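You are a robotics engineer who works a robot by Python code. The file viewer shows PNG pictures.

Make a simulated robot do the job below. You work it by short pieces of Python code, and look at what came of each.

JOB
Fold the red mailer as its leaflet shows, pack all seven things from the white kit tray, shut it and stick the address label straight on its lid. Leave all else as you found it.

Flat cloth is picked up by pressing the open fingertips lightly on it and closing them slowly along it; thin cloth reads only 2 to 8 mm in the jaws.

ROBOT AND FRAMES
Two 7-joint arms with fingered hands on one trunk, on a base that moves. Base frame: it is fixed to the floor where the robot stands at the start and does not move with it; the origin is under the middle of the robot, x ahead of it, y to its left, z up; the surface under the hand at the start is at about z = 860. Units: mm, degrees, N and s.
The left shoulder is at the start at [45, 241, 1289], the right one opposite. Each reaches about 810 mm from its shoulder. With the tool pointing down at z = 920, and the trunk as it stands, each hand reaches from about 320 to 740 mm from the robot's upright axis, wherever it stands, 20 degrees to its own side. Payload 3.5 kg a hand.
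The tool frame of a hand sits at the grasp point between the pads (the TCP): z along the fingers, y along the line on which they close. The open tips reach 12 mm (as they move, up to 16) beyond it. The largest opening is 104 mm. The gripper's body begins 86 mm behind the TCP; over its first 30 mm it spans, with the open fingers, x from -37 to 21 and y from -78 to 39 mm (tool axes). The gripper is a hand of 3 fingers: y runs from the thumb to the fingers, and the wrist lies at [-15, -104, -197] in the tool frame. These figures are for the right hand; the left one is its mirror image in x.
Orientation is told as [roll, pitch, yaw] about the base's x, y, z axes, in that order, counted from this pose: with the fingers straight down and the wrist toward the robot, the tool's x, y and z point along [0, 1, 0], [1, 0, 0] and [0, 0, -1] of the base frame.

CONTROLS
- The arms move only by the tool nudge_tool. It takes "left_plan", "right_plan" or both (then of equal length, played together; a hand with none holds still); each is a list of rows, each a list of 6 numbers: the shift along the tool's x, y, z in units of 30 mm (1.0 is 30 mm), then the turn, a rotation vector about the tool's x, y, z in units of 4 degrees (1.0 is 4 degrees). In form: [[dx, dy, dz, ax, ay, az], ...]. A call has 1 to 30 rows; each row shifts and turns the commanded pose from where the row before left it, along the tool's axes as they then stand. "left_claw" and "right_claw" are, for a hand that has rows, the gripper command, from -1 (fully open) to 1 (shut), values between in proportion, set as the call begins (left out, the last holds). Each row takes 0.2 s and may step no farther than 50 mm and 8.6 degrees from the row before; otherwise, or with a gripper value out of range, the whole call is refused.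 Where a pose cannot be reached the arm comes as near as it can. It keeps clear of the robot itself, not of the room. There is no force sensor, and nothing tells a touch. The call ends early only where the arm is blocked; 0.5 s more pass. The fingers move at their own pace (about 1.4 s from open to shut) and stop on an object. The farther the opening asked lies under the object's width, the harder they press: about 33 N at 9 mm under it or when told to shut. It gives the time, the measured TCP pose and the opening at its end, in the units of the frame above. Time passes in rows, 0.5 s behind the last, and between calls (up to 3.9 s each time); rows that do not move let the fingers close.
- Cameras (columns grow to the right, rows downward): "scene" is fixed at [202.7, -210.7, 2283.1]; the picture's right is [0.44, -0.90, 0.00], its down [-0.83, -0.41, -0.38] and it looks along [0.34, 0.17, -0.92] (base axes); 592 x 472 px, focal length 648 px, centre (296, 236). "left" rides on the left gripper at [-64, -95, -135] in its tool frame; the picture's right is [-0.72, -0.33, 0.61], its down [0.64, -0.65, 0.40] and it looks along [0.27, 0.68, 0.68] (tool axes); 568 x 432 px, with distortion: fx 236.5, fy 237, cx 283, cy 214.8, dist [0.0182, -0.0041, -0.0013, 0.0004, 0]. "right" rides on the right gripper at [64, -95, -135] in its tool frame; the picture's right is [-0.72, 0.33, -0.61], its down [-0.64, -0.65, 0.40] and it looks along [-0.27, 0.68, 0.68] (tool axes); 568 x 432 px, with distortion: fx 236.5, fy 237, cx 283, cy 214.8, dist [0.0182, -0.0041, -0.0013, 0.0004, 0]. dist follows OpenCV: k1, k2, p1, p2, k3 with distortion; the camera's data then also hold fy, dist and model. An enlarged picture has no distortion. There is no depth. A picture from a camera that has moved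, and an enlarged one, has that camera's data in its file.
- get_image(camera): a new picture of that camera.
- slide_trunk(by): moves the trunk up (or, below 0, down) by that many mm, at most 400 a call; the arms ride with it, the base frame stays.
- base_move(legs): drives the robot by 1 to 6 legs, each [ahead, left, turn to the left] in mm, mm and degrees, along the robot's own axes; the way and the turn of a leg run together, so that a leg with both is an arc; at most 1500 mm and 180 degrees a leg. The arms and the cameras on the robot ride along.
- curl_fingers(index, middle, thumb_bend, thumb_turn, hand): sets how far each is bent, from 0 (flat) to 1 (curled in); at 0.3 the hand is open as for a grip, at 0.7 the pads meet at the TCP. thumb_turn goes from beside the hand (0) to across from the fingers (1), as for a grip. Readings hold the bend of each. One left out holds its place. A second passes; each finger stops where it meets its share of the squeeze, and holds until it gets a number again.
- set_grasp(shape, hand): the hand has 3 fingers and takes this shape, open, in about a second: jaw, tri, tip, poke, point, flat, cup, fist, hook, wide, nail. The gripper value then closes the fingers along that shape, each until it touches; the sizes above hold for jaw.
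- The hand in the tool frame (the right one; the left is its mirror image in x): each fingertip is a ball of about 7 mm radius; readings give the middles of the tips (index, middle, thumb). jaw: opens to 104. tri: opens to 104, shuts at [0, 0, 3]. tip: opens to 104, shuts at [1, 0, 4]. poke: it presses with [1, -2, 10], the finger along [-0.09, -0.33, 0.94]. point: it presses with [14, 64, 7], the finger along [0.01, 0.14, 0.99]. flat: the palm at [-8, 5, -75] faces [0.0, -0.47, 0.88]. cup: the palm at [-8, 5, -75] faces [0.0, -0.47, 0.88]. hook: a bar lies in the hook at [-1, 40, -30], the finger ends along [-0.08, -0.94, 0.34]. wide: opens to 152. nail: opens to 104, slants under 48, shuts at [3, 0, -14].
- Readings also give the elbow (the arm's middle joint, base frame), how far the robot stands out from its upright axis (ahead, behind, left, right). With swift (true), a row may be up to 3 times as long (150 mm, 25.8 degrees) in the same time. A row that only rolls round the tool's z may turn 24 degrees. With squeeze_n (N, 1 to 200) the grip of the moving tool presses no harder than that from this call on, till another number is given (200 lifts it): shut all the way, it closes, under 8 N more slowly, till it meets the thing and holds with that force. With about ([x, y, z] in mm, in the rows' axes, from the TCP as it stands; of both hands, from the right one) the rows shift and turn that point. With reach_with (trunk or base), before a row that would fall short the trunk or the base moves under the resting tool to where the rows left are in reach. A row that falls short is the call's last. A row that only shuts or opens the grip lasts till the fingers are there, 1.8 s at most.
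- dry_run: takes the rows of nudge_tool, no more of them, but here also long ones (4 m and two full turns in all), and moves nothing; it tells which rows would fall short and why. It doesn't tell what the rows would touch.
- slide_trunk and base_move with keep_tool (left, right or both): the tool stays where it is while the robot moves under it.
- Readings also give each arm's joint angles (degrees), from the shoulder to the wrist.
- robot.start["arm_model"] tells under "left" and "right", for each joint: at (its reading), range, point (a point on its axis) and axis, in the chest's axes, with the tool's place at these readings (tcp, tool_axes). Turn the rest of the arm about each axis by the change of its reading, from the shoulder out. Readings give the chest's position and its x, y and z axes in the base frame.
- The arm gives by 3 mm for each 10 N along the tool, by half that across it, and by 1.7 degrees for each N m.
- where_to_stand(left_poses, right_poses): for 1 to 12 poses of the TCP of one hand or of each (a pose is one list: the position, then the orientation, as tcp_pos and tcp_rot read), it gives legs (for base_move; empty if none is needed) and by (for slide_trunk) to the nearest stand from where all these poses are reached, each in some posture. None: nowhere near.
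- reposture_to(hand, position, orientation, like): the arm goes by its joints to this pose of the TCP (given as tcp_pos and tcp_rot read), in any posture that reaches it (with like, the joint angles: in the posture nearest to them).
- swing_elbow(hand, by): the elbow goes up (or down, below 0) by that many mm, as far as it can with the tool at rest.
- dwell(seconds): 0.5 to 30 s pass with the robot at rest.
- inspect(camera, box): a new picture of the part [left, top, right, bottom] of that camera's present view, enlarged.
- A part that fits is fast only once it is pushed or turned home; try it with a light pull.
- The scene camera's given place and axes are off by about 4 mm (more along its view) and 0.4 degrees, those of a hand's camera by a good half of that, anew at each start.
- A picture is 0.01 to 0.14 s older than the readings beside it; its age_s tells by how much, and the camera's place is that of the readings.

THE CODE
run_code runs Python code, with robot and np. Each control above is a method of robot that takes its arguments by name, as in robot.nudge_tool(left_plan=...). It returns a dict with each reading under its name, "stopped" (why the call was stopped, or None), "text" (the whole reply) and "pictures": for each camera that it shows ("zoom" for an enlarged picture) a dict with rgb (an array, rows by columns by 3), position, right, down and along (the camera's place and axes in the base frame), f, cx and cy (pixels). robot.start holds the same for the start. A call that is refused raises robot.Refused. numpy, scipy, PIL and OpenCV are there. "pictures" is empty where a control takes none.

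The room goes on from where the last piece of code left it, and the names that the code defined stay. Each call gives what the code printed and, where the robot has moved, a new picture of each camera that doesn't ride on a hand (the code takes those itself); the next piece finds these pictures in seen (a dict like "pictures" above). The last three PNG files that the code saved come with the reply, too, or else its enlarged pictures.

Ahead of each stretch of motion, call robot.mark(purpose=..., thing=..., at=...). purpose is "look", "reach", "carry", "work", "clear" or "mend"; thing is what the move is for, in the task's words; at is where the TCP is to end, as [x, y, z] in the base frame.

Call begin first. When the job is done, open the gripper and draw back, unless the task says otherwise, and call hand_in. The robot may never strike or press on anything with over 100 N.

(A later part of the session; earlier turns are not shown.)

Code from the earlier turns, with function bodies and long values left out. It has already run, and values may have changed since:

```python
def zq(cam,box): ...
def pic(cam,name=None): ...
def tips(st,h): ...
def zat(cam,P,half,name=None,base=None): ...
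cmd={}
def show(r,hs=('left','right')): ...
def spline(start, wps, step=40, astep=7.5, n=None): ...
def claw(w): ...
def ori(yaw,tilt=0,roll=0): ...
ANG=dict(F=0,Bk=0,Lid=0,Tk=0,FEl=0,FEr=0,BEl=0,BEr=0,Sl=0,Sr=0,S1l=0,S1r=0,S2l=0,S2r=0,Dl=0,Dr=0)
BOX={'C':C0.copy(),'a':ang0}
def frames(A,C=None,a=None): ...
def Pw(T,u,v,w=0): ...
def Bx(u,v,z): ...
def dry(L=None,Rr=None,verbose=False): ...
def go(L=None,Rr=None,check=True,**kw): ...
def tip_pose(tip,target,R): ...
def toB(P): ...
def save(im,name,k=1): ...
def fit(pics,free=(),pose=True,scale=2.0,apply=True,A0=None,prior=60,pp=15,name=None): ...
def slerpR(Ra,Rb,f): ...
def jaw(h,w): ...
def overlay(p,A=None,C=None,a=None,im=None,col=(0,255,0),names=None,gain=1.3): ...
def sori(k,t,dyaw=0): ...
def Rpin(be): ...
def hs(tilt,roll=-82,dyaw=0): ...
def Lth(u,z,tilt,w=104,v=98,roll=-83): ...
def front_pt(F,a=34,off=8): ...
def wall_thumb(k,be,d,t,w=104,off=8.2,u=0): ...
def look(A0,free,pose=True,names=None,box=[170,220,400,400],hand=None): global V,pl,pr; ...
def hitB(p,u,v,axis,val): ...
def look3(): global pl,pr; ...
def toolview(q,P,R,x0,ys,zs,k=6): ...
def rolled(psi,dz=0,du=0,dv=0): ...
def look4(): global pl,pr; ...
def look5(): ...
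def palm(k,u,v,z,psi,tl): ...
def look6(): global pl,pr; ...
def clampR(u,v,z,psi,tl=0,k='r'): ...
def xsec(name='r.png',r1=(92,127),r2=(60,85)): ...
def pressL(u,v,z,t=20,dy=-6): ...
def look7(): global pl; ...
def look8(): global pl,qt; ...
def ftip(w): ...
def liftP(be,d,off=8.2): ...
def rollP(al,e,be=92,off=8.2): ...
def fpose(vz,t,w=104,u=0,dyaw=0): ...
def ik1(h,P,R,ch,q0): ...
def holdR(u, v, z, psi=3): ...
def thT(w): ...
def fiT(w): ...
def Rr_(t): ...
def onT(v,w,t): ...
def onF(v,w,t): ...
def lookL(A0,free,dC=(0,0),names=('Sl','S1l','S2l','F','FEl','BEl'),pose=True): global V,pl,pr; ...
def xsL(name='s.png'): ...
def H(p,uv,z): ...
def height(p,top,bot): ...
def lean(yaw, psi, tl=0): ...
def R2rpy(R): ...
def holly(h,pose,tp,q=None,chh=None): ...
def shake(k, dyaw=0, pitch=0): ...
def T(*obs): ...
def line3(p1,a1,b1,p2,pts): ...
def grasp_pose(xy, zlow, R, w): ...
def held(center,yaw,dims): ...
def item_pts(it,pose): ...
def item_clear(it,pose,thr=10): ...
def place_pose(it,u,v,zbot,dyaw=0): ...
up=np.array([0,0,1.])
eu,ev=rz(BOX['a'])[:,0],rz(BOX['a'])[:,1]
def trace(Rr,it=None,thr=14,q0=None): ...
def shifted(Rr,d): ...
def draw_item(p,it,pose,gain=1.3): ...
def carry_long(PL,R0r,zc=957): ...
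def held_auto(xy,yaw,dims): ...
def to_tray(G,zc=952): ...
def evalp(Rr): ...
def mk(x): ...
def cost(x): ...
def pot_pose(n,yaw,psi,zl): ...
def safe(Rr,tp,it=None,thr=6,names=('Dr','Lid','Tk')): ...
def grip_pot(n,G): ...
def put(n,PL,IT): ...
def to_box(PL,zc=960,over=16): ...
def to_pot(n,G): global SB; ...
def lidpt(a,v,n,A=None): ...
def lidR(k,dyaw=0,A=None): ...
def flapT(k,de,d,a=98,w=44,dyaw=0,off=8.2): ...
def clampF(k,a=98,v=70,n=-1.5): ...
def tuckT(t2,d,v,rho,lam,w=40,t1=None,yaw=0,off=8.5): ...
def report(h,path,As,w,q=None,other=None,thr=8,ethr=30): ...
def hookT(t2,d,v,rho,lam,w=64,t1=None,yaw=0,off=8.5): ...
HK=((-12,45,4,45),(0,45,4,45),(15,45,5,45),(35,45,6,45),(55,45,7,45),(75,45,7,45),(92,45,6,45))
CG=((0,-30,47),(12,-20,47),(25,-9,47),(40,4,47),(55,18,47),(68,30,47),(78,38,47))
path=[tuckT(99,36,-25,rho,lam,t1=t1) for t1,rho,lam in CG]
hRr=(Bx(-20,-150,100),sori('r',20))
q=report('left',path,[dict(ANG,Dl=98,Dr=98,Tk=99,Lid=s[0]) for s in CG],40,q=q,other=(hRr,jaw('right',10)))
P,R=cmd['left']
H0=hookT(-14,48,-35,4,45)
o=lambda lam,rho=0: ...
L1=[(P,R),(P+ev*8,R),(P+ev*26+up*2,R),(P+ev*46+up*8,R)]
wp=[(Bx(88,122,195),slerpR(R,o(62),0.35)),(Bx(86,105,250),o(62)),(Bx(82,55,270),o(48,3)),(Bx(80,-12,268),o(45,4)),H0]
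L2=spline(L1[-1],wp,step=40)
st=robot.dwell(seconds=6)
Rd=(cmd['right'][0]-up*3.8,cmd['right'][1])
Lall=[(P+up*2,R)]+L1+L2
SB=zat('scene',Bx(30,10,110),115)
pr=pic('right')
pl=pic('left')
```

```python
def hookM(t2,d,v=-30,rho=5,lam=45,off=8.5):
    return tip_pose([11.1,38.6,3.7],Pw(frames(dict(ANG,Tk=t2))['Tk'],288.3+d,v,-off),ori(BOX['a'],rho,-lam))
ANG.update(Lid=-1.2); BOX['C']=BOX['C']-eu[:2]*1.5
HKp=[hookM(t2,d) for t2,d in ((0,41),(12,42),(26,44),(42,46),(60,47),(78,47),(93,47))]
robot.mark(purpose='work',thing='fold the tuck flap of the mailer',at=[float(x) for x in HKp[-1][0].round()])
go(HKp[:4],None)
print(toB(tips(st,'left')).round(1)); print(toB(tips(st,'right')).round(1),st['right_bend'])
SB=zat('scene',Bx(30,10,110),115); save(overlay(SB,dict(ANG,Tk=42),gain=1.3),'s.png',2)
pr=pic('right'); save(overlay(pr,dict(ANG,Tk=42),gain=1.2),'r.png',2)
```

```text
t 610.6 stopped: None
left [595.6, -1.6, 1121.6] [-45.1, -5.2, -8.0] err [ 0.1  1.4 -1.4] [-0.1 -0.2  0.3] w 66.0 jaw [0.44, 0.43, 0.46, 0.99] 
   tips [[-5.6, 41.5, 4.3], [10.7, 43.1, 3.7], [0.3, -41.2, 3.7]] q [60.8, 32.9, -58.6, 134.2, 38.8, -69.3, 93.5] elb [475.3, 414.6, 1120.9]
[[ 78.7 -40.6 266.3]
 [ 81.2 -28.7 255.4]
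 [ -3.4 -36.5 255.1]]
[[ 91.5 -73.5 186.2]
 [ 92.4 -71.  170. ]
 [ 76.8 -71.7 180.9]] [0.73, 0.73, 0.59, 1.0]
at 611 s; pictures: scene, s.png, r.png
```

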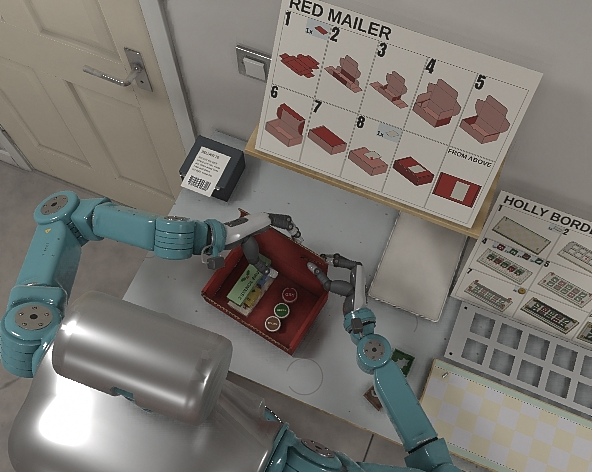

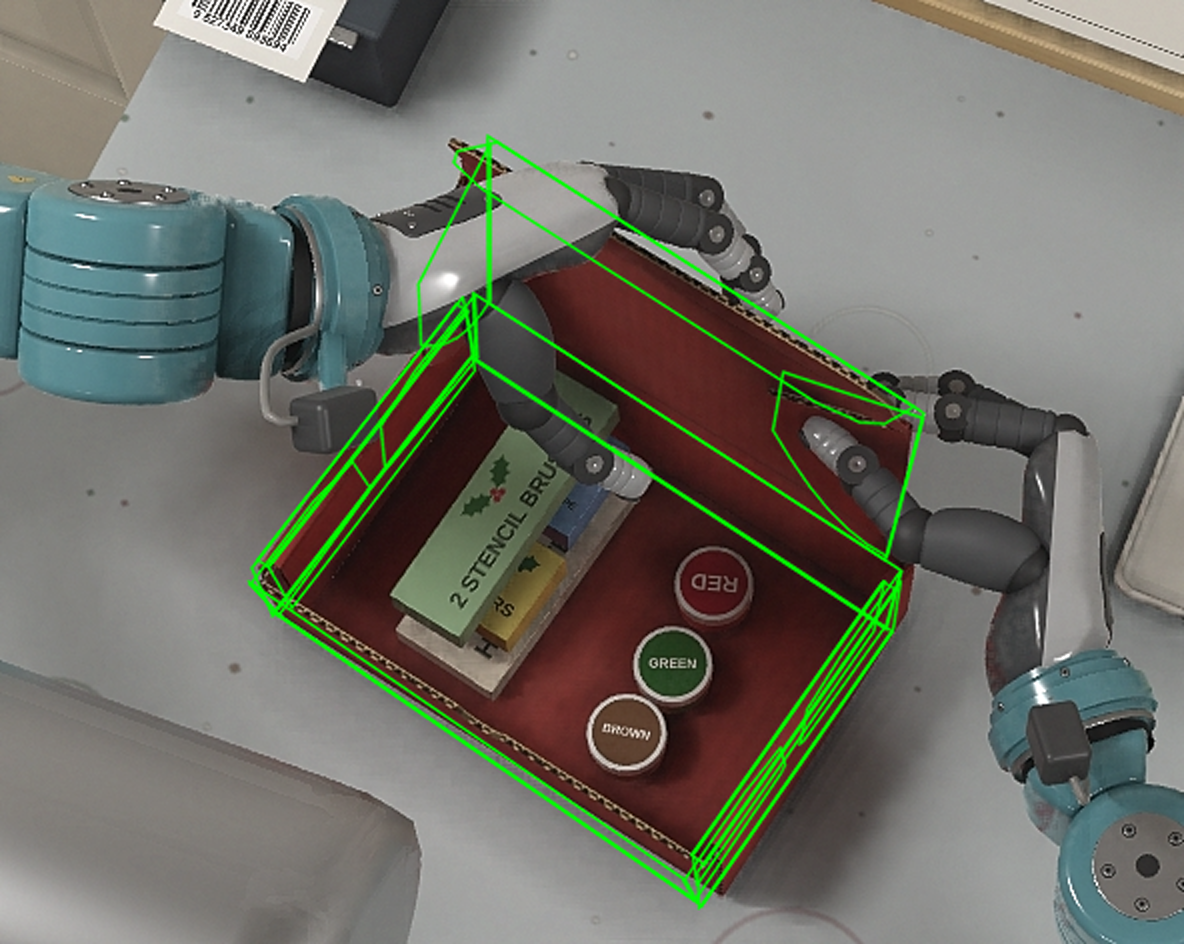

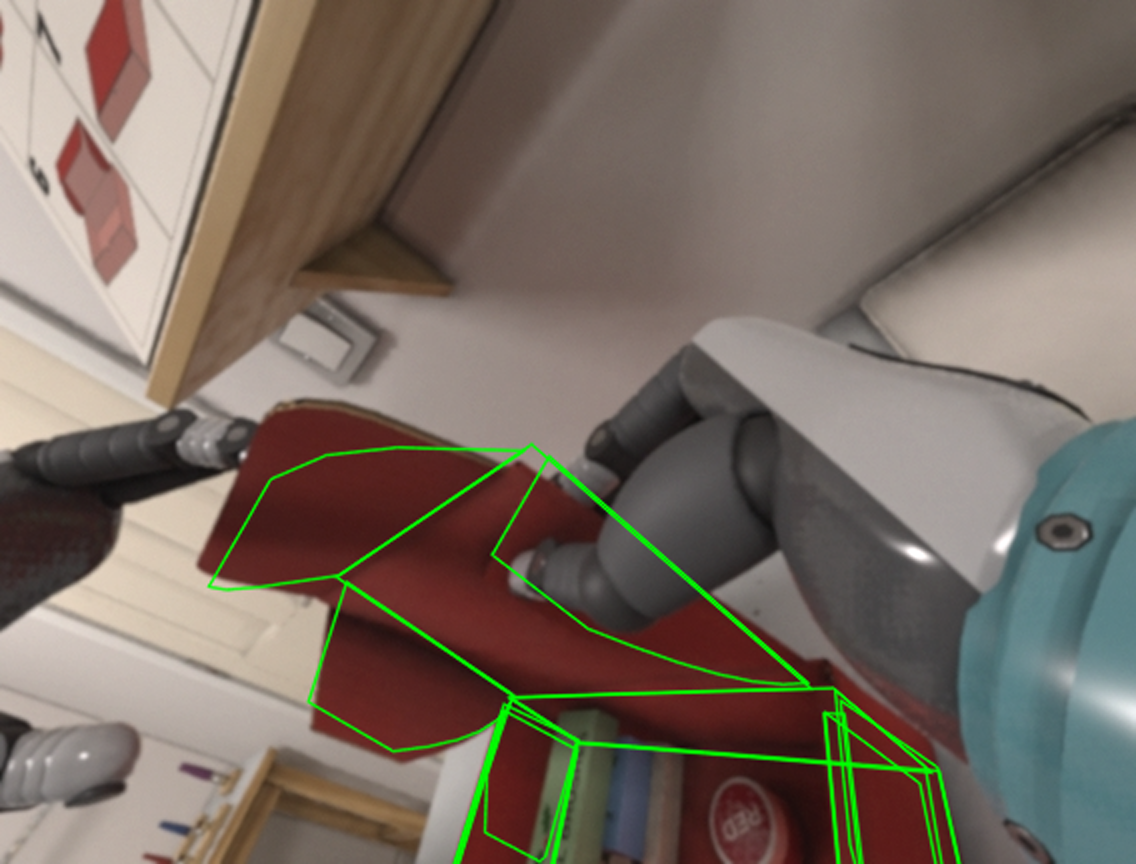

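```python
show(st,('right',))
S1=zq('scene',[150,170,310,330]); S2=zq('scene',[240,190,390,370]); pl=pic('left'); pr=pic('right')
A,C,a=fit([S1,S2,pr,pl],free=('Lid','Tk','Dl'),A0=dict(ANG,Lid=8,Tk=18),apply=False)
save(overlay(SB,A,C,a,gain=1.3),'s.png',2); save(overlay(pr,A,C,a,gain=1.2),'r.png',2); save(overlay(pl,A,C,a,gain=1.2),'l.png',2)
```

```text
t 610.6 stopped: None
right [648.9, -50.2, 1040.3] [90.1, 5.8, -7.6] err [-3.   1.7  2.5] [ 0.1 -0.2  0.7] w 0.2 jaw [0.73, 0.73, 0.59, 1.0] 
   tips [[5.3, -6.2, 0.8], [-10.7, -3.7, 3.3], [-1.5, -20.3, 2.8]] q [23.8, 52.4, -50.3, 117.3, 134.8, 6.1, 7.0] elb [332.4, -436.6, 1075.0]
fit C [568.2  34.3] a -6.58 {'Lid': np.float64(5.2), 'Tk': np.float64(16.1), 'Dl': np.float64(105.4)} med 2.49 in 0.47
at 611 s; pictures: s.png, r.png, l.png
```

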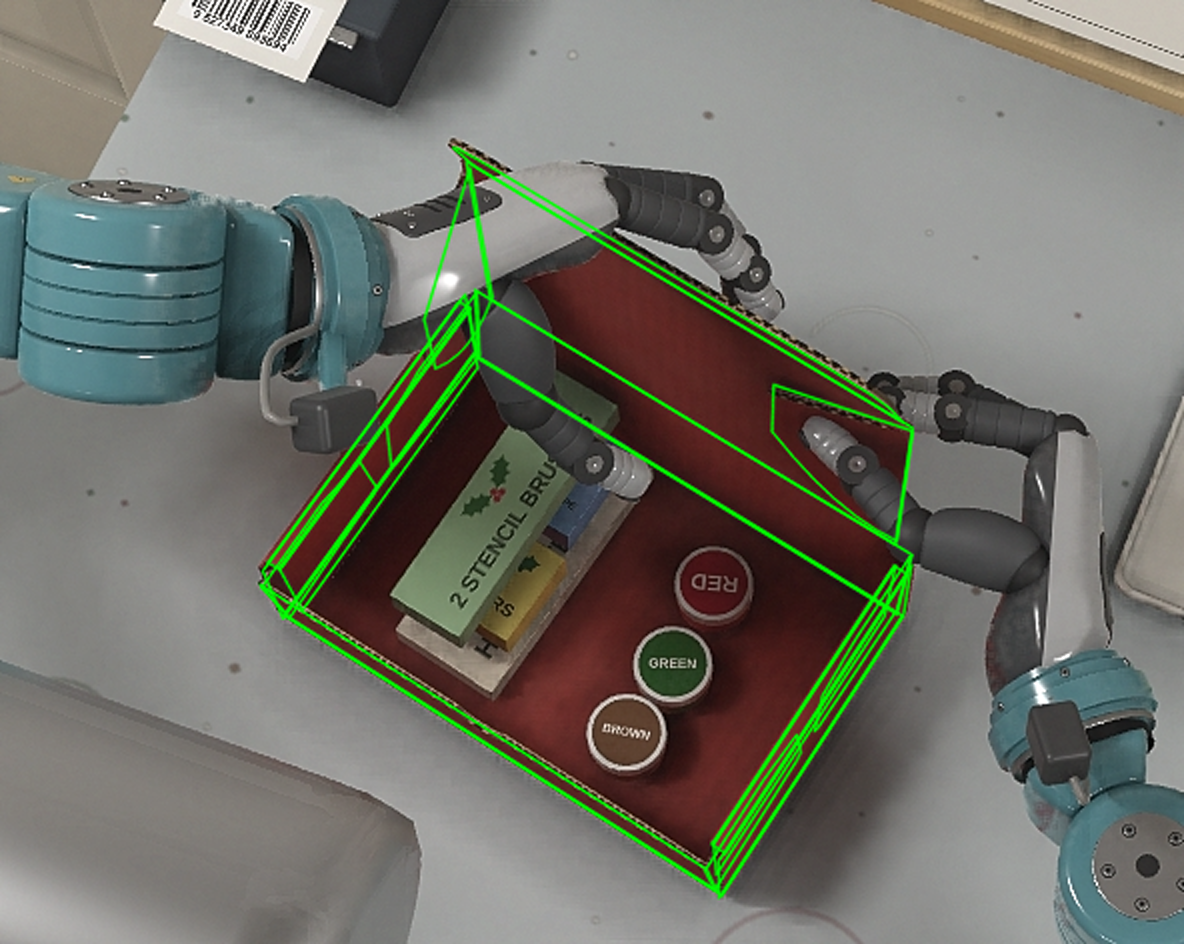

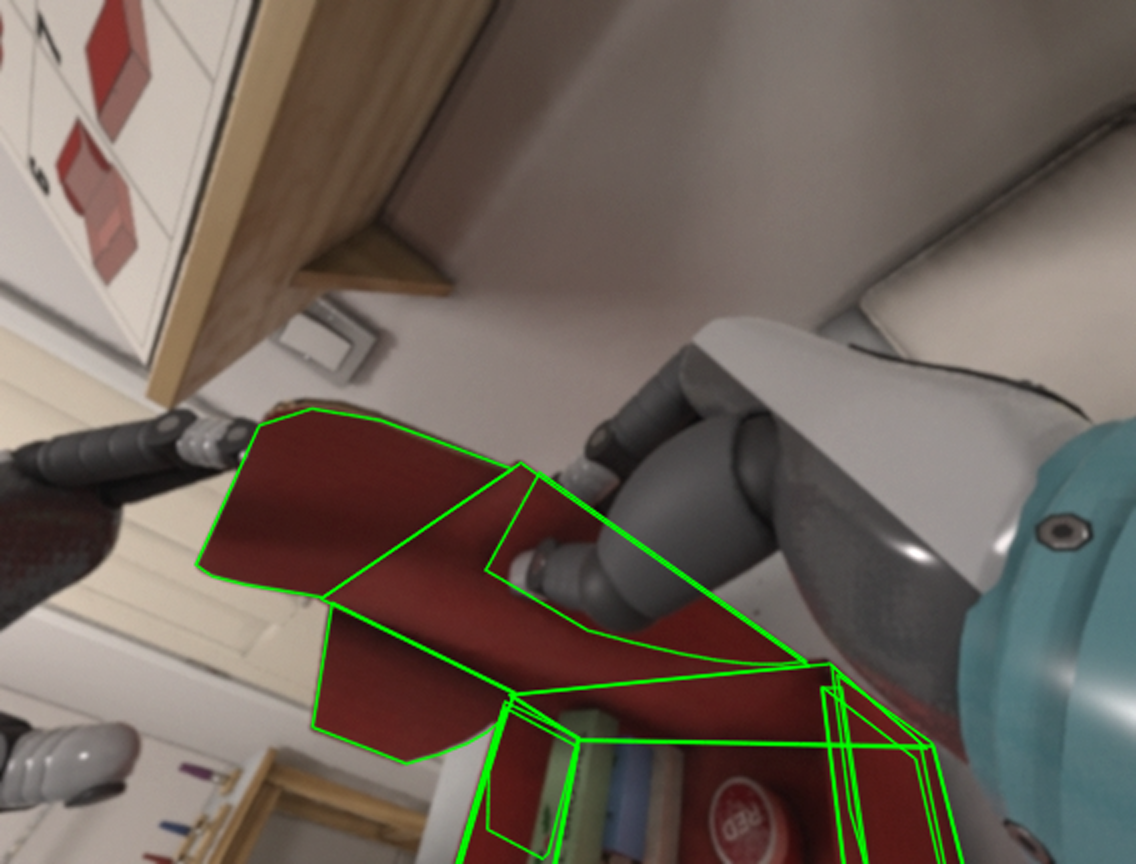

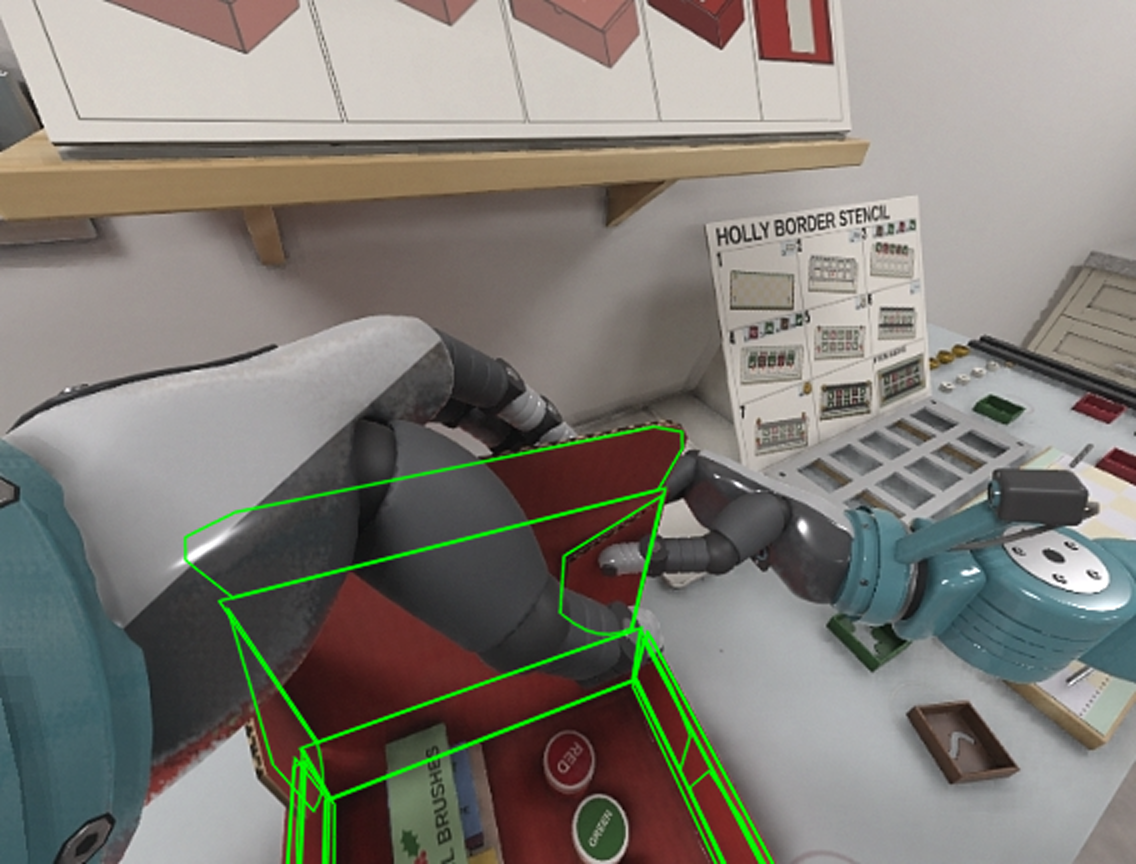

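```python
ANG.update(Lid=4.5,Tk=16,Dl=98); BOX['C']=C; BOX['a']=a
def hookM(t2,d,v=-27,rho=5,lam=45,off=5.5):
    return tip_pose([11.1,38.6,3.7],Pw(frames(dict(ANG,Tk=t2))['Tk'],288.3+d,v,-off),ori(-8.3,rho,-lam))
print(toB(cmd['left'][0]).round(1),[toB(hookM(t,d)[0]).round(1) for t,d in ((16,44),(30,45),(44,46),(58,47))])
HKp=[hookM(t2,d) for t2,d in ((30,45),(44,46),(58,47))]
go(HKp,None); show(st,('right',))
print(toB(tips(st,'left')).round(1)); print(toB(tips(st,'right')).round(1),st['right_bend'])
SB=zat('scene',Bx(30,10,110),115); save(overlay(SB,dict(ANG,Tk=58),gain=1.3),'s.png',2)
pr=pic('right'); save(overlay(pr,dict(ANG,Tk=58),gain=1.2),'r.png',2)
```

```text
[ 31.3 -33.9 263. ] [array([ 36.5, -31. , 265.5]), array([ 25.6, -31. , 263.5]), array([ 15.3, -31. , 258.8]), array([  6.3, -31. , 251.6])]
t 611.8 stopped: None
left [570.6, 2.2, 1112.9] [-45.2, -5.4, -8.2] err [-0.3 -0.6  1.3] [-0.3 -0.4  0.1] w 62.2 jaw [0.47, 0.45, 0.46, 0.99] 
   tips [[-6.5, 37.1, 3.8], [10.7, 39.2, 3.7], [0.3, -41.2, 3.7]] q [57.7, 34.5, -59.3, 139.5, 35.3, -70.7, 95.5] elb [464.1, 421.8, 1109.1]
t 611.8 stopped: None
right [650.3, -47.3, 1037.4] [89.8, 5.8, -7.7] err [-1.6  4.6 -0.4] [-0.2 -0.2  0.7] w 0.2 jaw [0.73, 0.72, 0.59, 1.0] 
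   tips [[4.7, -7.3, 0.2], [-11.4, -1.3, 3.9], [-5.8, -19.6, 1.6]] q [23.8, 52.1, -50.5, 116.9, 134.6, 6.1, 6.8] elb [330.6, -436.7, 1075.8]
[[ 42.6 -39.9 258.3]
 [ 46.1 -27.9 246.4]
 [-34.8 -32.9 246.2]]
[[ 84.1 -71.3 182.8]
 [ 88.5 -67.8 166.2]
 [ 70.8 -69.7 173.6]] [0.73, 0.72, 0.59, 1.0]
at 612 s; pictures: scene, s.png, r.png
```

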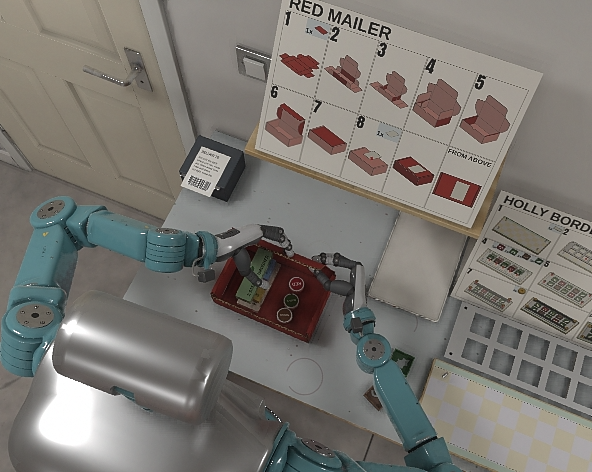

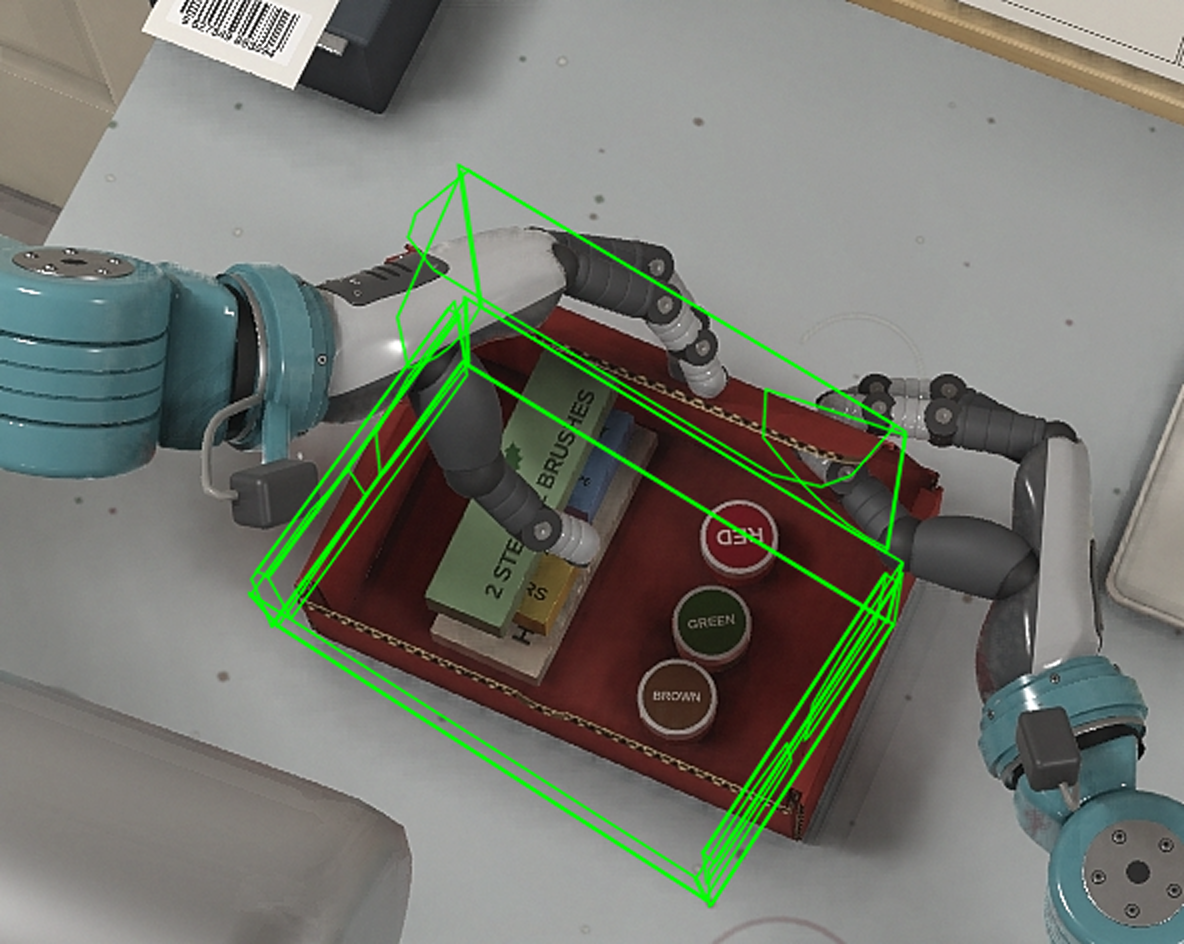

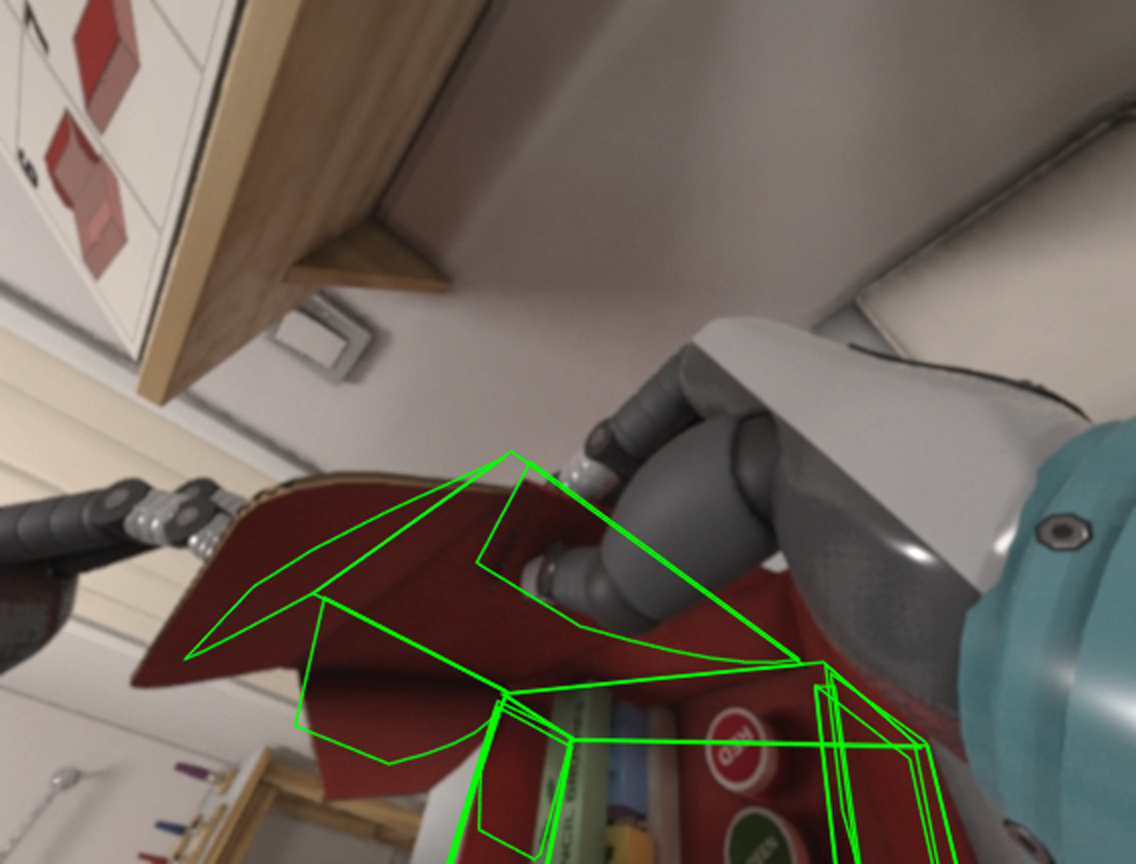

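```python
S1=zq('scene',[150,170,310,330]); S2=zq('scene',[240,190,390,370]); pl=pic('left'); pr=pic('right')
SB=zat('scene',Bx(20,0,80),100)
cR=H(overlay and zat('scene',Bx(30,10,110),115),(800,838),861) if False else None
BOX['C']=np.array([588.,24.]); BOX['a']=1.0
A,C,a=fit([S1,S2,pr,pl],free=('Lid','Tk','Dl'),A0=dict(ANG,Lid=25,Tk=15),apply=False)
save(overlay(SB,A,C,a,gain=1.3),'s.png',2); save(overlay(pr,A,C,a,gain=1.2),'r.png',2); save(overlay(pl,A,C,a,gain=1.2),'l.png',2)
```

```text
fit C [593.3  24.7] a 2.35 {'Lid': np.float64(23.2), 'Tk': np.float64(15.5), 'Dl': np.float64(101.4)} med 2.05 in 0.5
at 612 s; pictures: s.png, r.png, l.png
```

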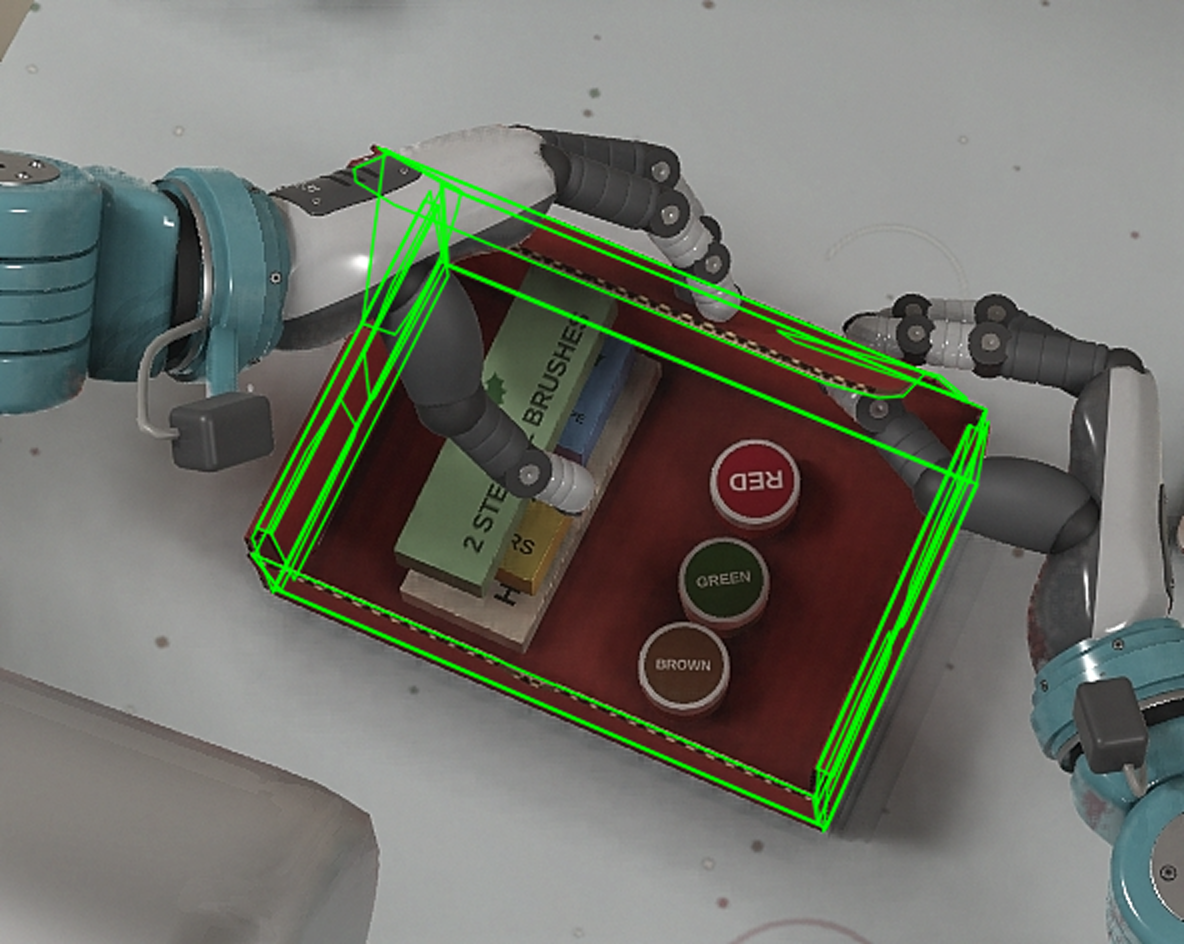

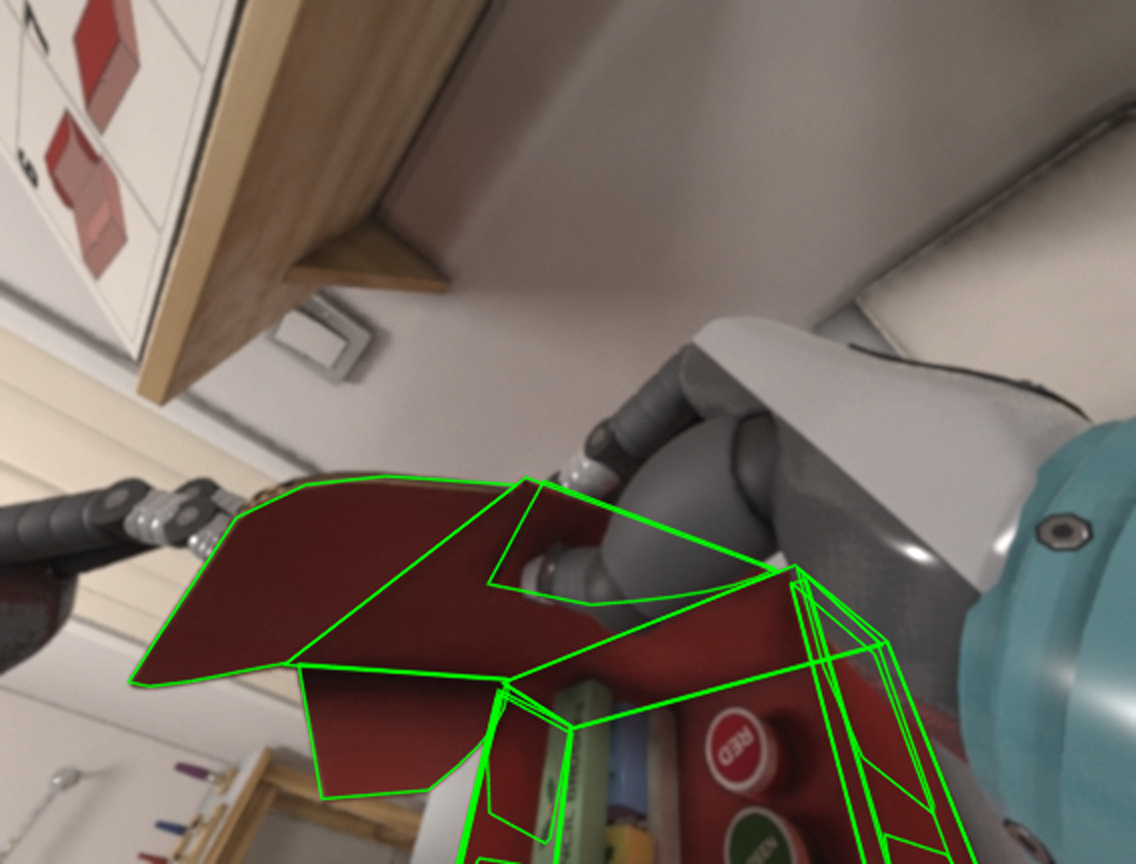

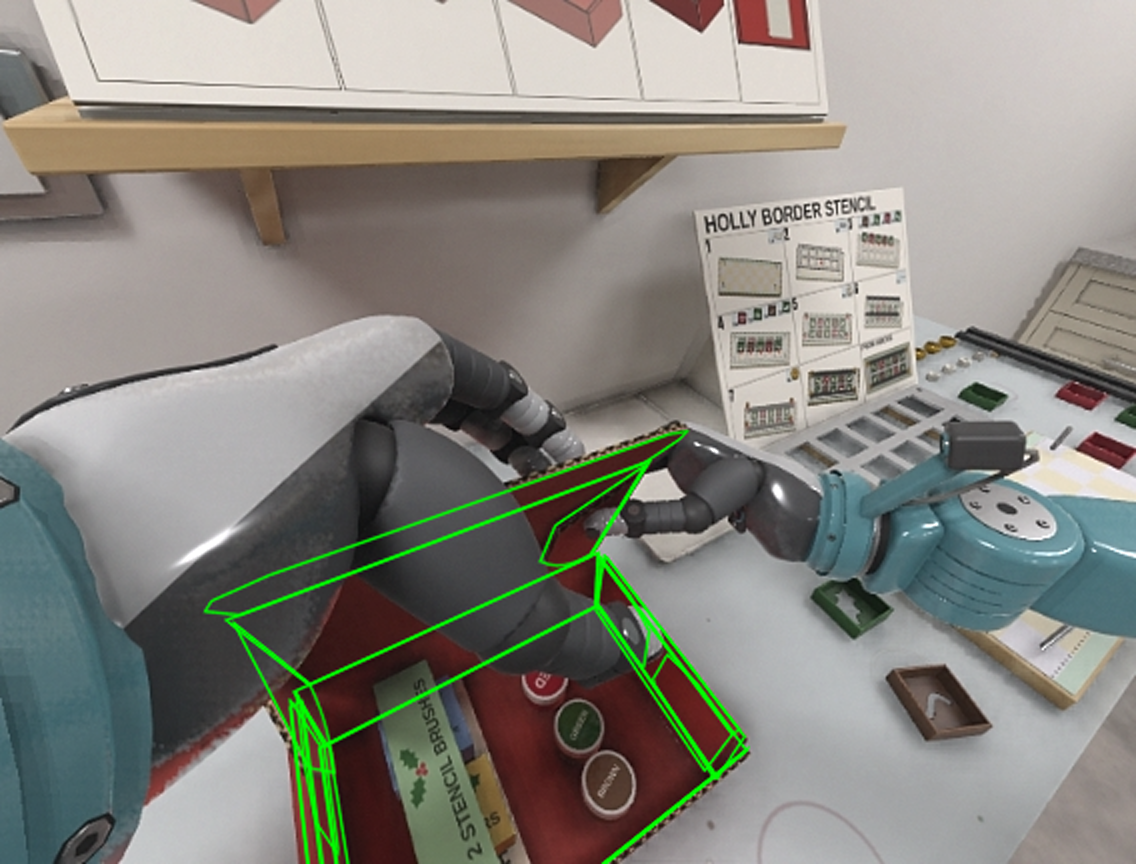

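```python
BOX['C']=C; BOX['a']=a; ANG.update(Lid=23.2,Tk=15.5,Dl=99)
def inF(name,P,A=None):
    T=frames(ANG if A is None else A)[name]; return (np.array(P)-T[:3,3])@T[:3,:3]
tr=inF('Lid',tips(st,'right'))-[143.7,0,0]; print('R tips in lid frame',tr.round(1)); print('L tips in tuck frame',(inF('Tk',tips(st,'left'))-[288.3,0,0]).round(1))
cR=np.array([-2.5,-10.5,2.3]); aR=(tr[:2,0].mean()+tr[2,0])/2; vR=tr[:,1].mean()
def clampPose(t1,f=1.0):
    A=dict(ANG,Lid=t1); return tip_pose(cR,lidpt(aR,vR,0,A),slerpR(cmd['right'][1],lidR('r',0,dict(ANG,Lid=4)),f))
eR=np.array([1.4,0.2,-0.7])
Rq=[(clampPose(t,f)[0]-eR,clampPose(t,f)[1]) for t,f in ((21,.2),(17,.45),(12,.7),(7,.9),(4,1))]
print([toB(p[0]).round(1) for p in [cmd['right']]+Rq])
def pinchT(t2,rho,lam=22,d=15,v=-15,t1=4,c=(1,0,3.5)):
    return tip_pose(c,Pw(frames(dict(ANG,Lid=t1,Tk=t2))['Tk'],288.3+d,v,0),ori(BOX['a'],rho,-lam))
PP=pinchT(0,10)
Lq=spline(cmd['left'],[(Bx(38,-22,245),slerpR(cmd['left'][1],PP[1],0.45)),PP],n=5)
q=report('left',Lq,[dict(ANG,Lid=t,Tk=k) for t,k in ((21,3),(17,0),(12,0),(7,0),(4,0))],64,other=(Rq[-1],st['right_fingertips']))
TW=[pinchT(max(0,r-26),r) for r in (18,26,34,42,50,58,66,74,82)]
q=report('left',TW,[dict(ANG,Lid=4,Tk=max(0,r-26)) for r in (18,26,34,42,50,58,66,74,82)],3,q=q,other=(Rq[-1],st['right_fingertips']))
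print(dry(Lq+TW,Rq))
```

```text
R tips in lid frame [[117.7 -72.9  -3.2]
 [100.3 -70.1  -2.8]
 [112.9 -69.2  11.8]]
L tips in tuck frame [[ 56.1 -35.5  -7.4]
 [ 43.2 -24.1  -5.4]
 [ 87.6 -16.5  62. ]]
[array([ 55.4, -79. , 177.8]), array([ 59.2, -74.7, 178.9]), array([ 66.9, -74.3, 181. ]), array([ 76.5, -73.8, 182.8]), array([ 86.2, -73.4, 183.7]), array([ 92.1, -73.2, 183.8])]
[  7. -22. 249.] [ 62  32 -61 134  35 -75  94] 0.0 Tk-palm:7.6 |  | hh 69
[ 33. -22. 246.] [ 65  29 -62 130  35 -78  92] 0.0 Tk-palm:4.8 |  | hh 61
[ 53. -21. 242.] [ 68  26 -64 126  33 -82  91] 0.0 Tk-palm:2.3 |  | hh 58
[ 70. -19. 238.] [ 70  24 -66 122  31 -85  91] 0.0 Tk-palm:0.4 |  | hh 60
[ 83. -15. 233.] [ 72  22 -68 120  29 -89  90] 0.0 Tk-palm:-1.2 |  | hh 63
[ 83. -15. 233.] [ 71  23 -72 123  19 -88  92] 0.0 Lid-tipT:7.6 Tk-palm:1.0 Tk-tipI:-0.5 Tk-tipM:1.6 Tk-tipT:0.5 |  | hh 55
[ 82. -15. 233.] [ 69  23 -77 126   7 -88  93] 0.0 Lid-tipT:6.5 Tk-palm:5.2 Tk-tipI:-1.2 Tk-finger:6.6 Tk-tipM:1.7 Tk-tipT:0.1 |  | hh 55
[ 80. -15. 232.] [ 67  24 -81 128  -5 -87  95] 0.0 Lid-tipT:6.5 Tk-palm:5.2 Tk-tipI:-1.2 Tk-finger:6.6 Tk-tipM:1.7 Tk-tipT:0.1 |  | hh 55
[ 77. -15. 232.] [ 66  24 -86 128 -17 -87  96] 0.0 Lid-tipT:6.5 Tk-palm:5.2 Tk-tipI:-1.2 Tk-finger:6.6 Tk-tipM:1.7 Tk-tipT:0.1 |  | hh 54
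[ 75. -15. 231.] [ 64  25 -91 127 -30 -86  98] 0.0 Lid-tipT:6.5 Tk-palm:5.2 Tk-tipI:-1.2 Tk-finger:6.6 Tk-tipM:1.7 Tk-tipT:0.1 |  | hh 54
[ 73. -15. 229.] [ 63  25 -96 124 -42 -85 101] 0.0 Lid-tipT:6.5 Tk-palm:5.2 Tk-tipI:-1.2 Tk-finger:6.6 Tk-tipM:1.7 Tk-tipT:0.1 |  | hh 53
[ 71. -15. 228.] [  62   24 -100  120  -53  -85  104] 0.0 Lid-tipT:6.5 Tk-palm:5.2 Tk-tipI:-1.2 Tk-finger:6.6 Tk-tipM:1.7 Tk-tipT:0.1 |  | hh 52
[ 69. -15. 226.] [  61   23 -103  115  -63  -86  107] 0.0 Lid-tipT:6.5 Tk-palm:5.2 Tk-tipI:-1.2 Tk-finger:6.6 Tk-tipM:1.7 Tk-tipT:0.1 |  | hh 52
[ 68. -15. 224.] [  61   22 -106  110  -72  -88  111] 0.0 Lid-tipT:6.5 Tk-palm:5.2 Tk-tipI:-1.2 Tk-finger:6.6 Tk-tipM:1.7 Tk-tipT:0.1 |  | hh 51
True
at 612 s; pictures: scene
```

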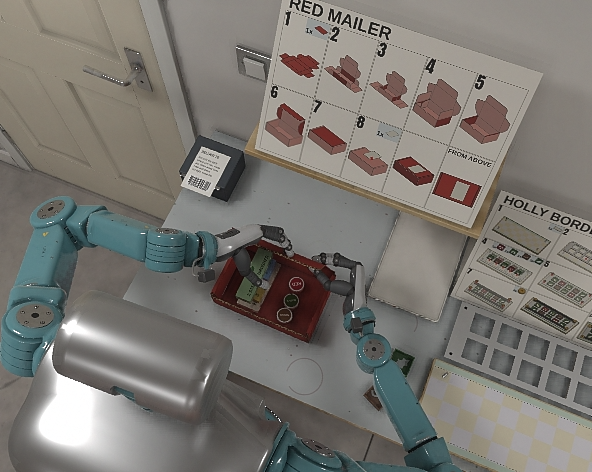

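```python
PP=pinchT(0,10,d=17)
Lq=spline(cmd['left'],[(Bx(38,-22,246),slerpR(cmd['left'][1],PP[1],0.45)),PP],n=5)
robot.mark(purpose='mend',thing='tuck flap of the mailer: stand the lid up and pinch the tuck',at=[float(x) for x in PP[0].round()])
go(Lq,Rq,lc=claw(30)); ANG.update(Lid=4,Tk=0)
print(inF('Lid',tips(st,'right')).round(1)-[143.7,0,0]); print((inF('Tk',tips(st,'left'))-[288.3,0,0]).round(1))
S1=zq('scene',[150,170,310,330]); S2=zq('scene',[240,190,390,370]); pl=pic('left'); pr=pic('right')
SB=zat('scene',Bx(20,0,100),105)
A,C,a=fit([S1,S2,pr,pl],free=('Lid','Tk'),apply=False)
save(overlay(SB,A,C,a,gain=1.3),'s.png',2); save(overlay(pr,A,C,a,gain=1.2),'r.png',2); save(overlay(pl,A,C,a,gain=1.2),'l.png',2)
```

```text
t 613.3 stopped: None
left [676.3, 13.6, 1094.8] [-21.7, -10.2, 2.3] err [-0.9  0.1 -0.2] [ 0.3 -0.2  0. ] w 31.2 jaw [0.62, 0.6, 0.6, 1.0] 
   tips [[-5.5, 19.3, 2.7], [11.0, 20.3, 3.1], [-0.4, -16.5, 0.9]] q [72.0, 21.5, -68.0, 119.6, 29.1, -89.7, 89.7] elb [518.2, 356.5, 1157.0]
right [688.1, -43.8, 1041.9] [90.1, 1.0, 2.7] err [-0.2  0.8 -1.9] [ 0.1 -0.2  0.3] w 0.2 jaw [0.73, 0.73, 0.59, 1.0] 
   tips [[5.7, -5.8, 1.1], [-9.6, -4.1, 2.9], [-1.6, -20.2, 3.3]] q [27.3, 41.8, -41.1, 100.1, 133.1, -18.7, 3.3] elb [356.5, -396.3, 1049.5]
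[[117.9 -71.3  -3.1]
 [102.6 -69.5  -4.9]
 [110.5 -69.2  11.3]]
[[ 23.6 -20.6 -17.4]
 [ 17.5  -5.5 -19.7]
 [ 16.4 -15.2  17.6]]
fit C [594.6  26. ] a 2.96 {'Lid': np.float64(4.8), 'Tk': np.float64(2.7)} med 1.69 in 0.54
at 613 s; pictures: scene, s.png, r.png, l.png
```

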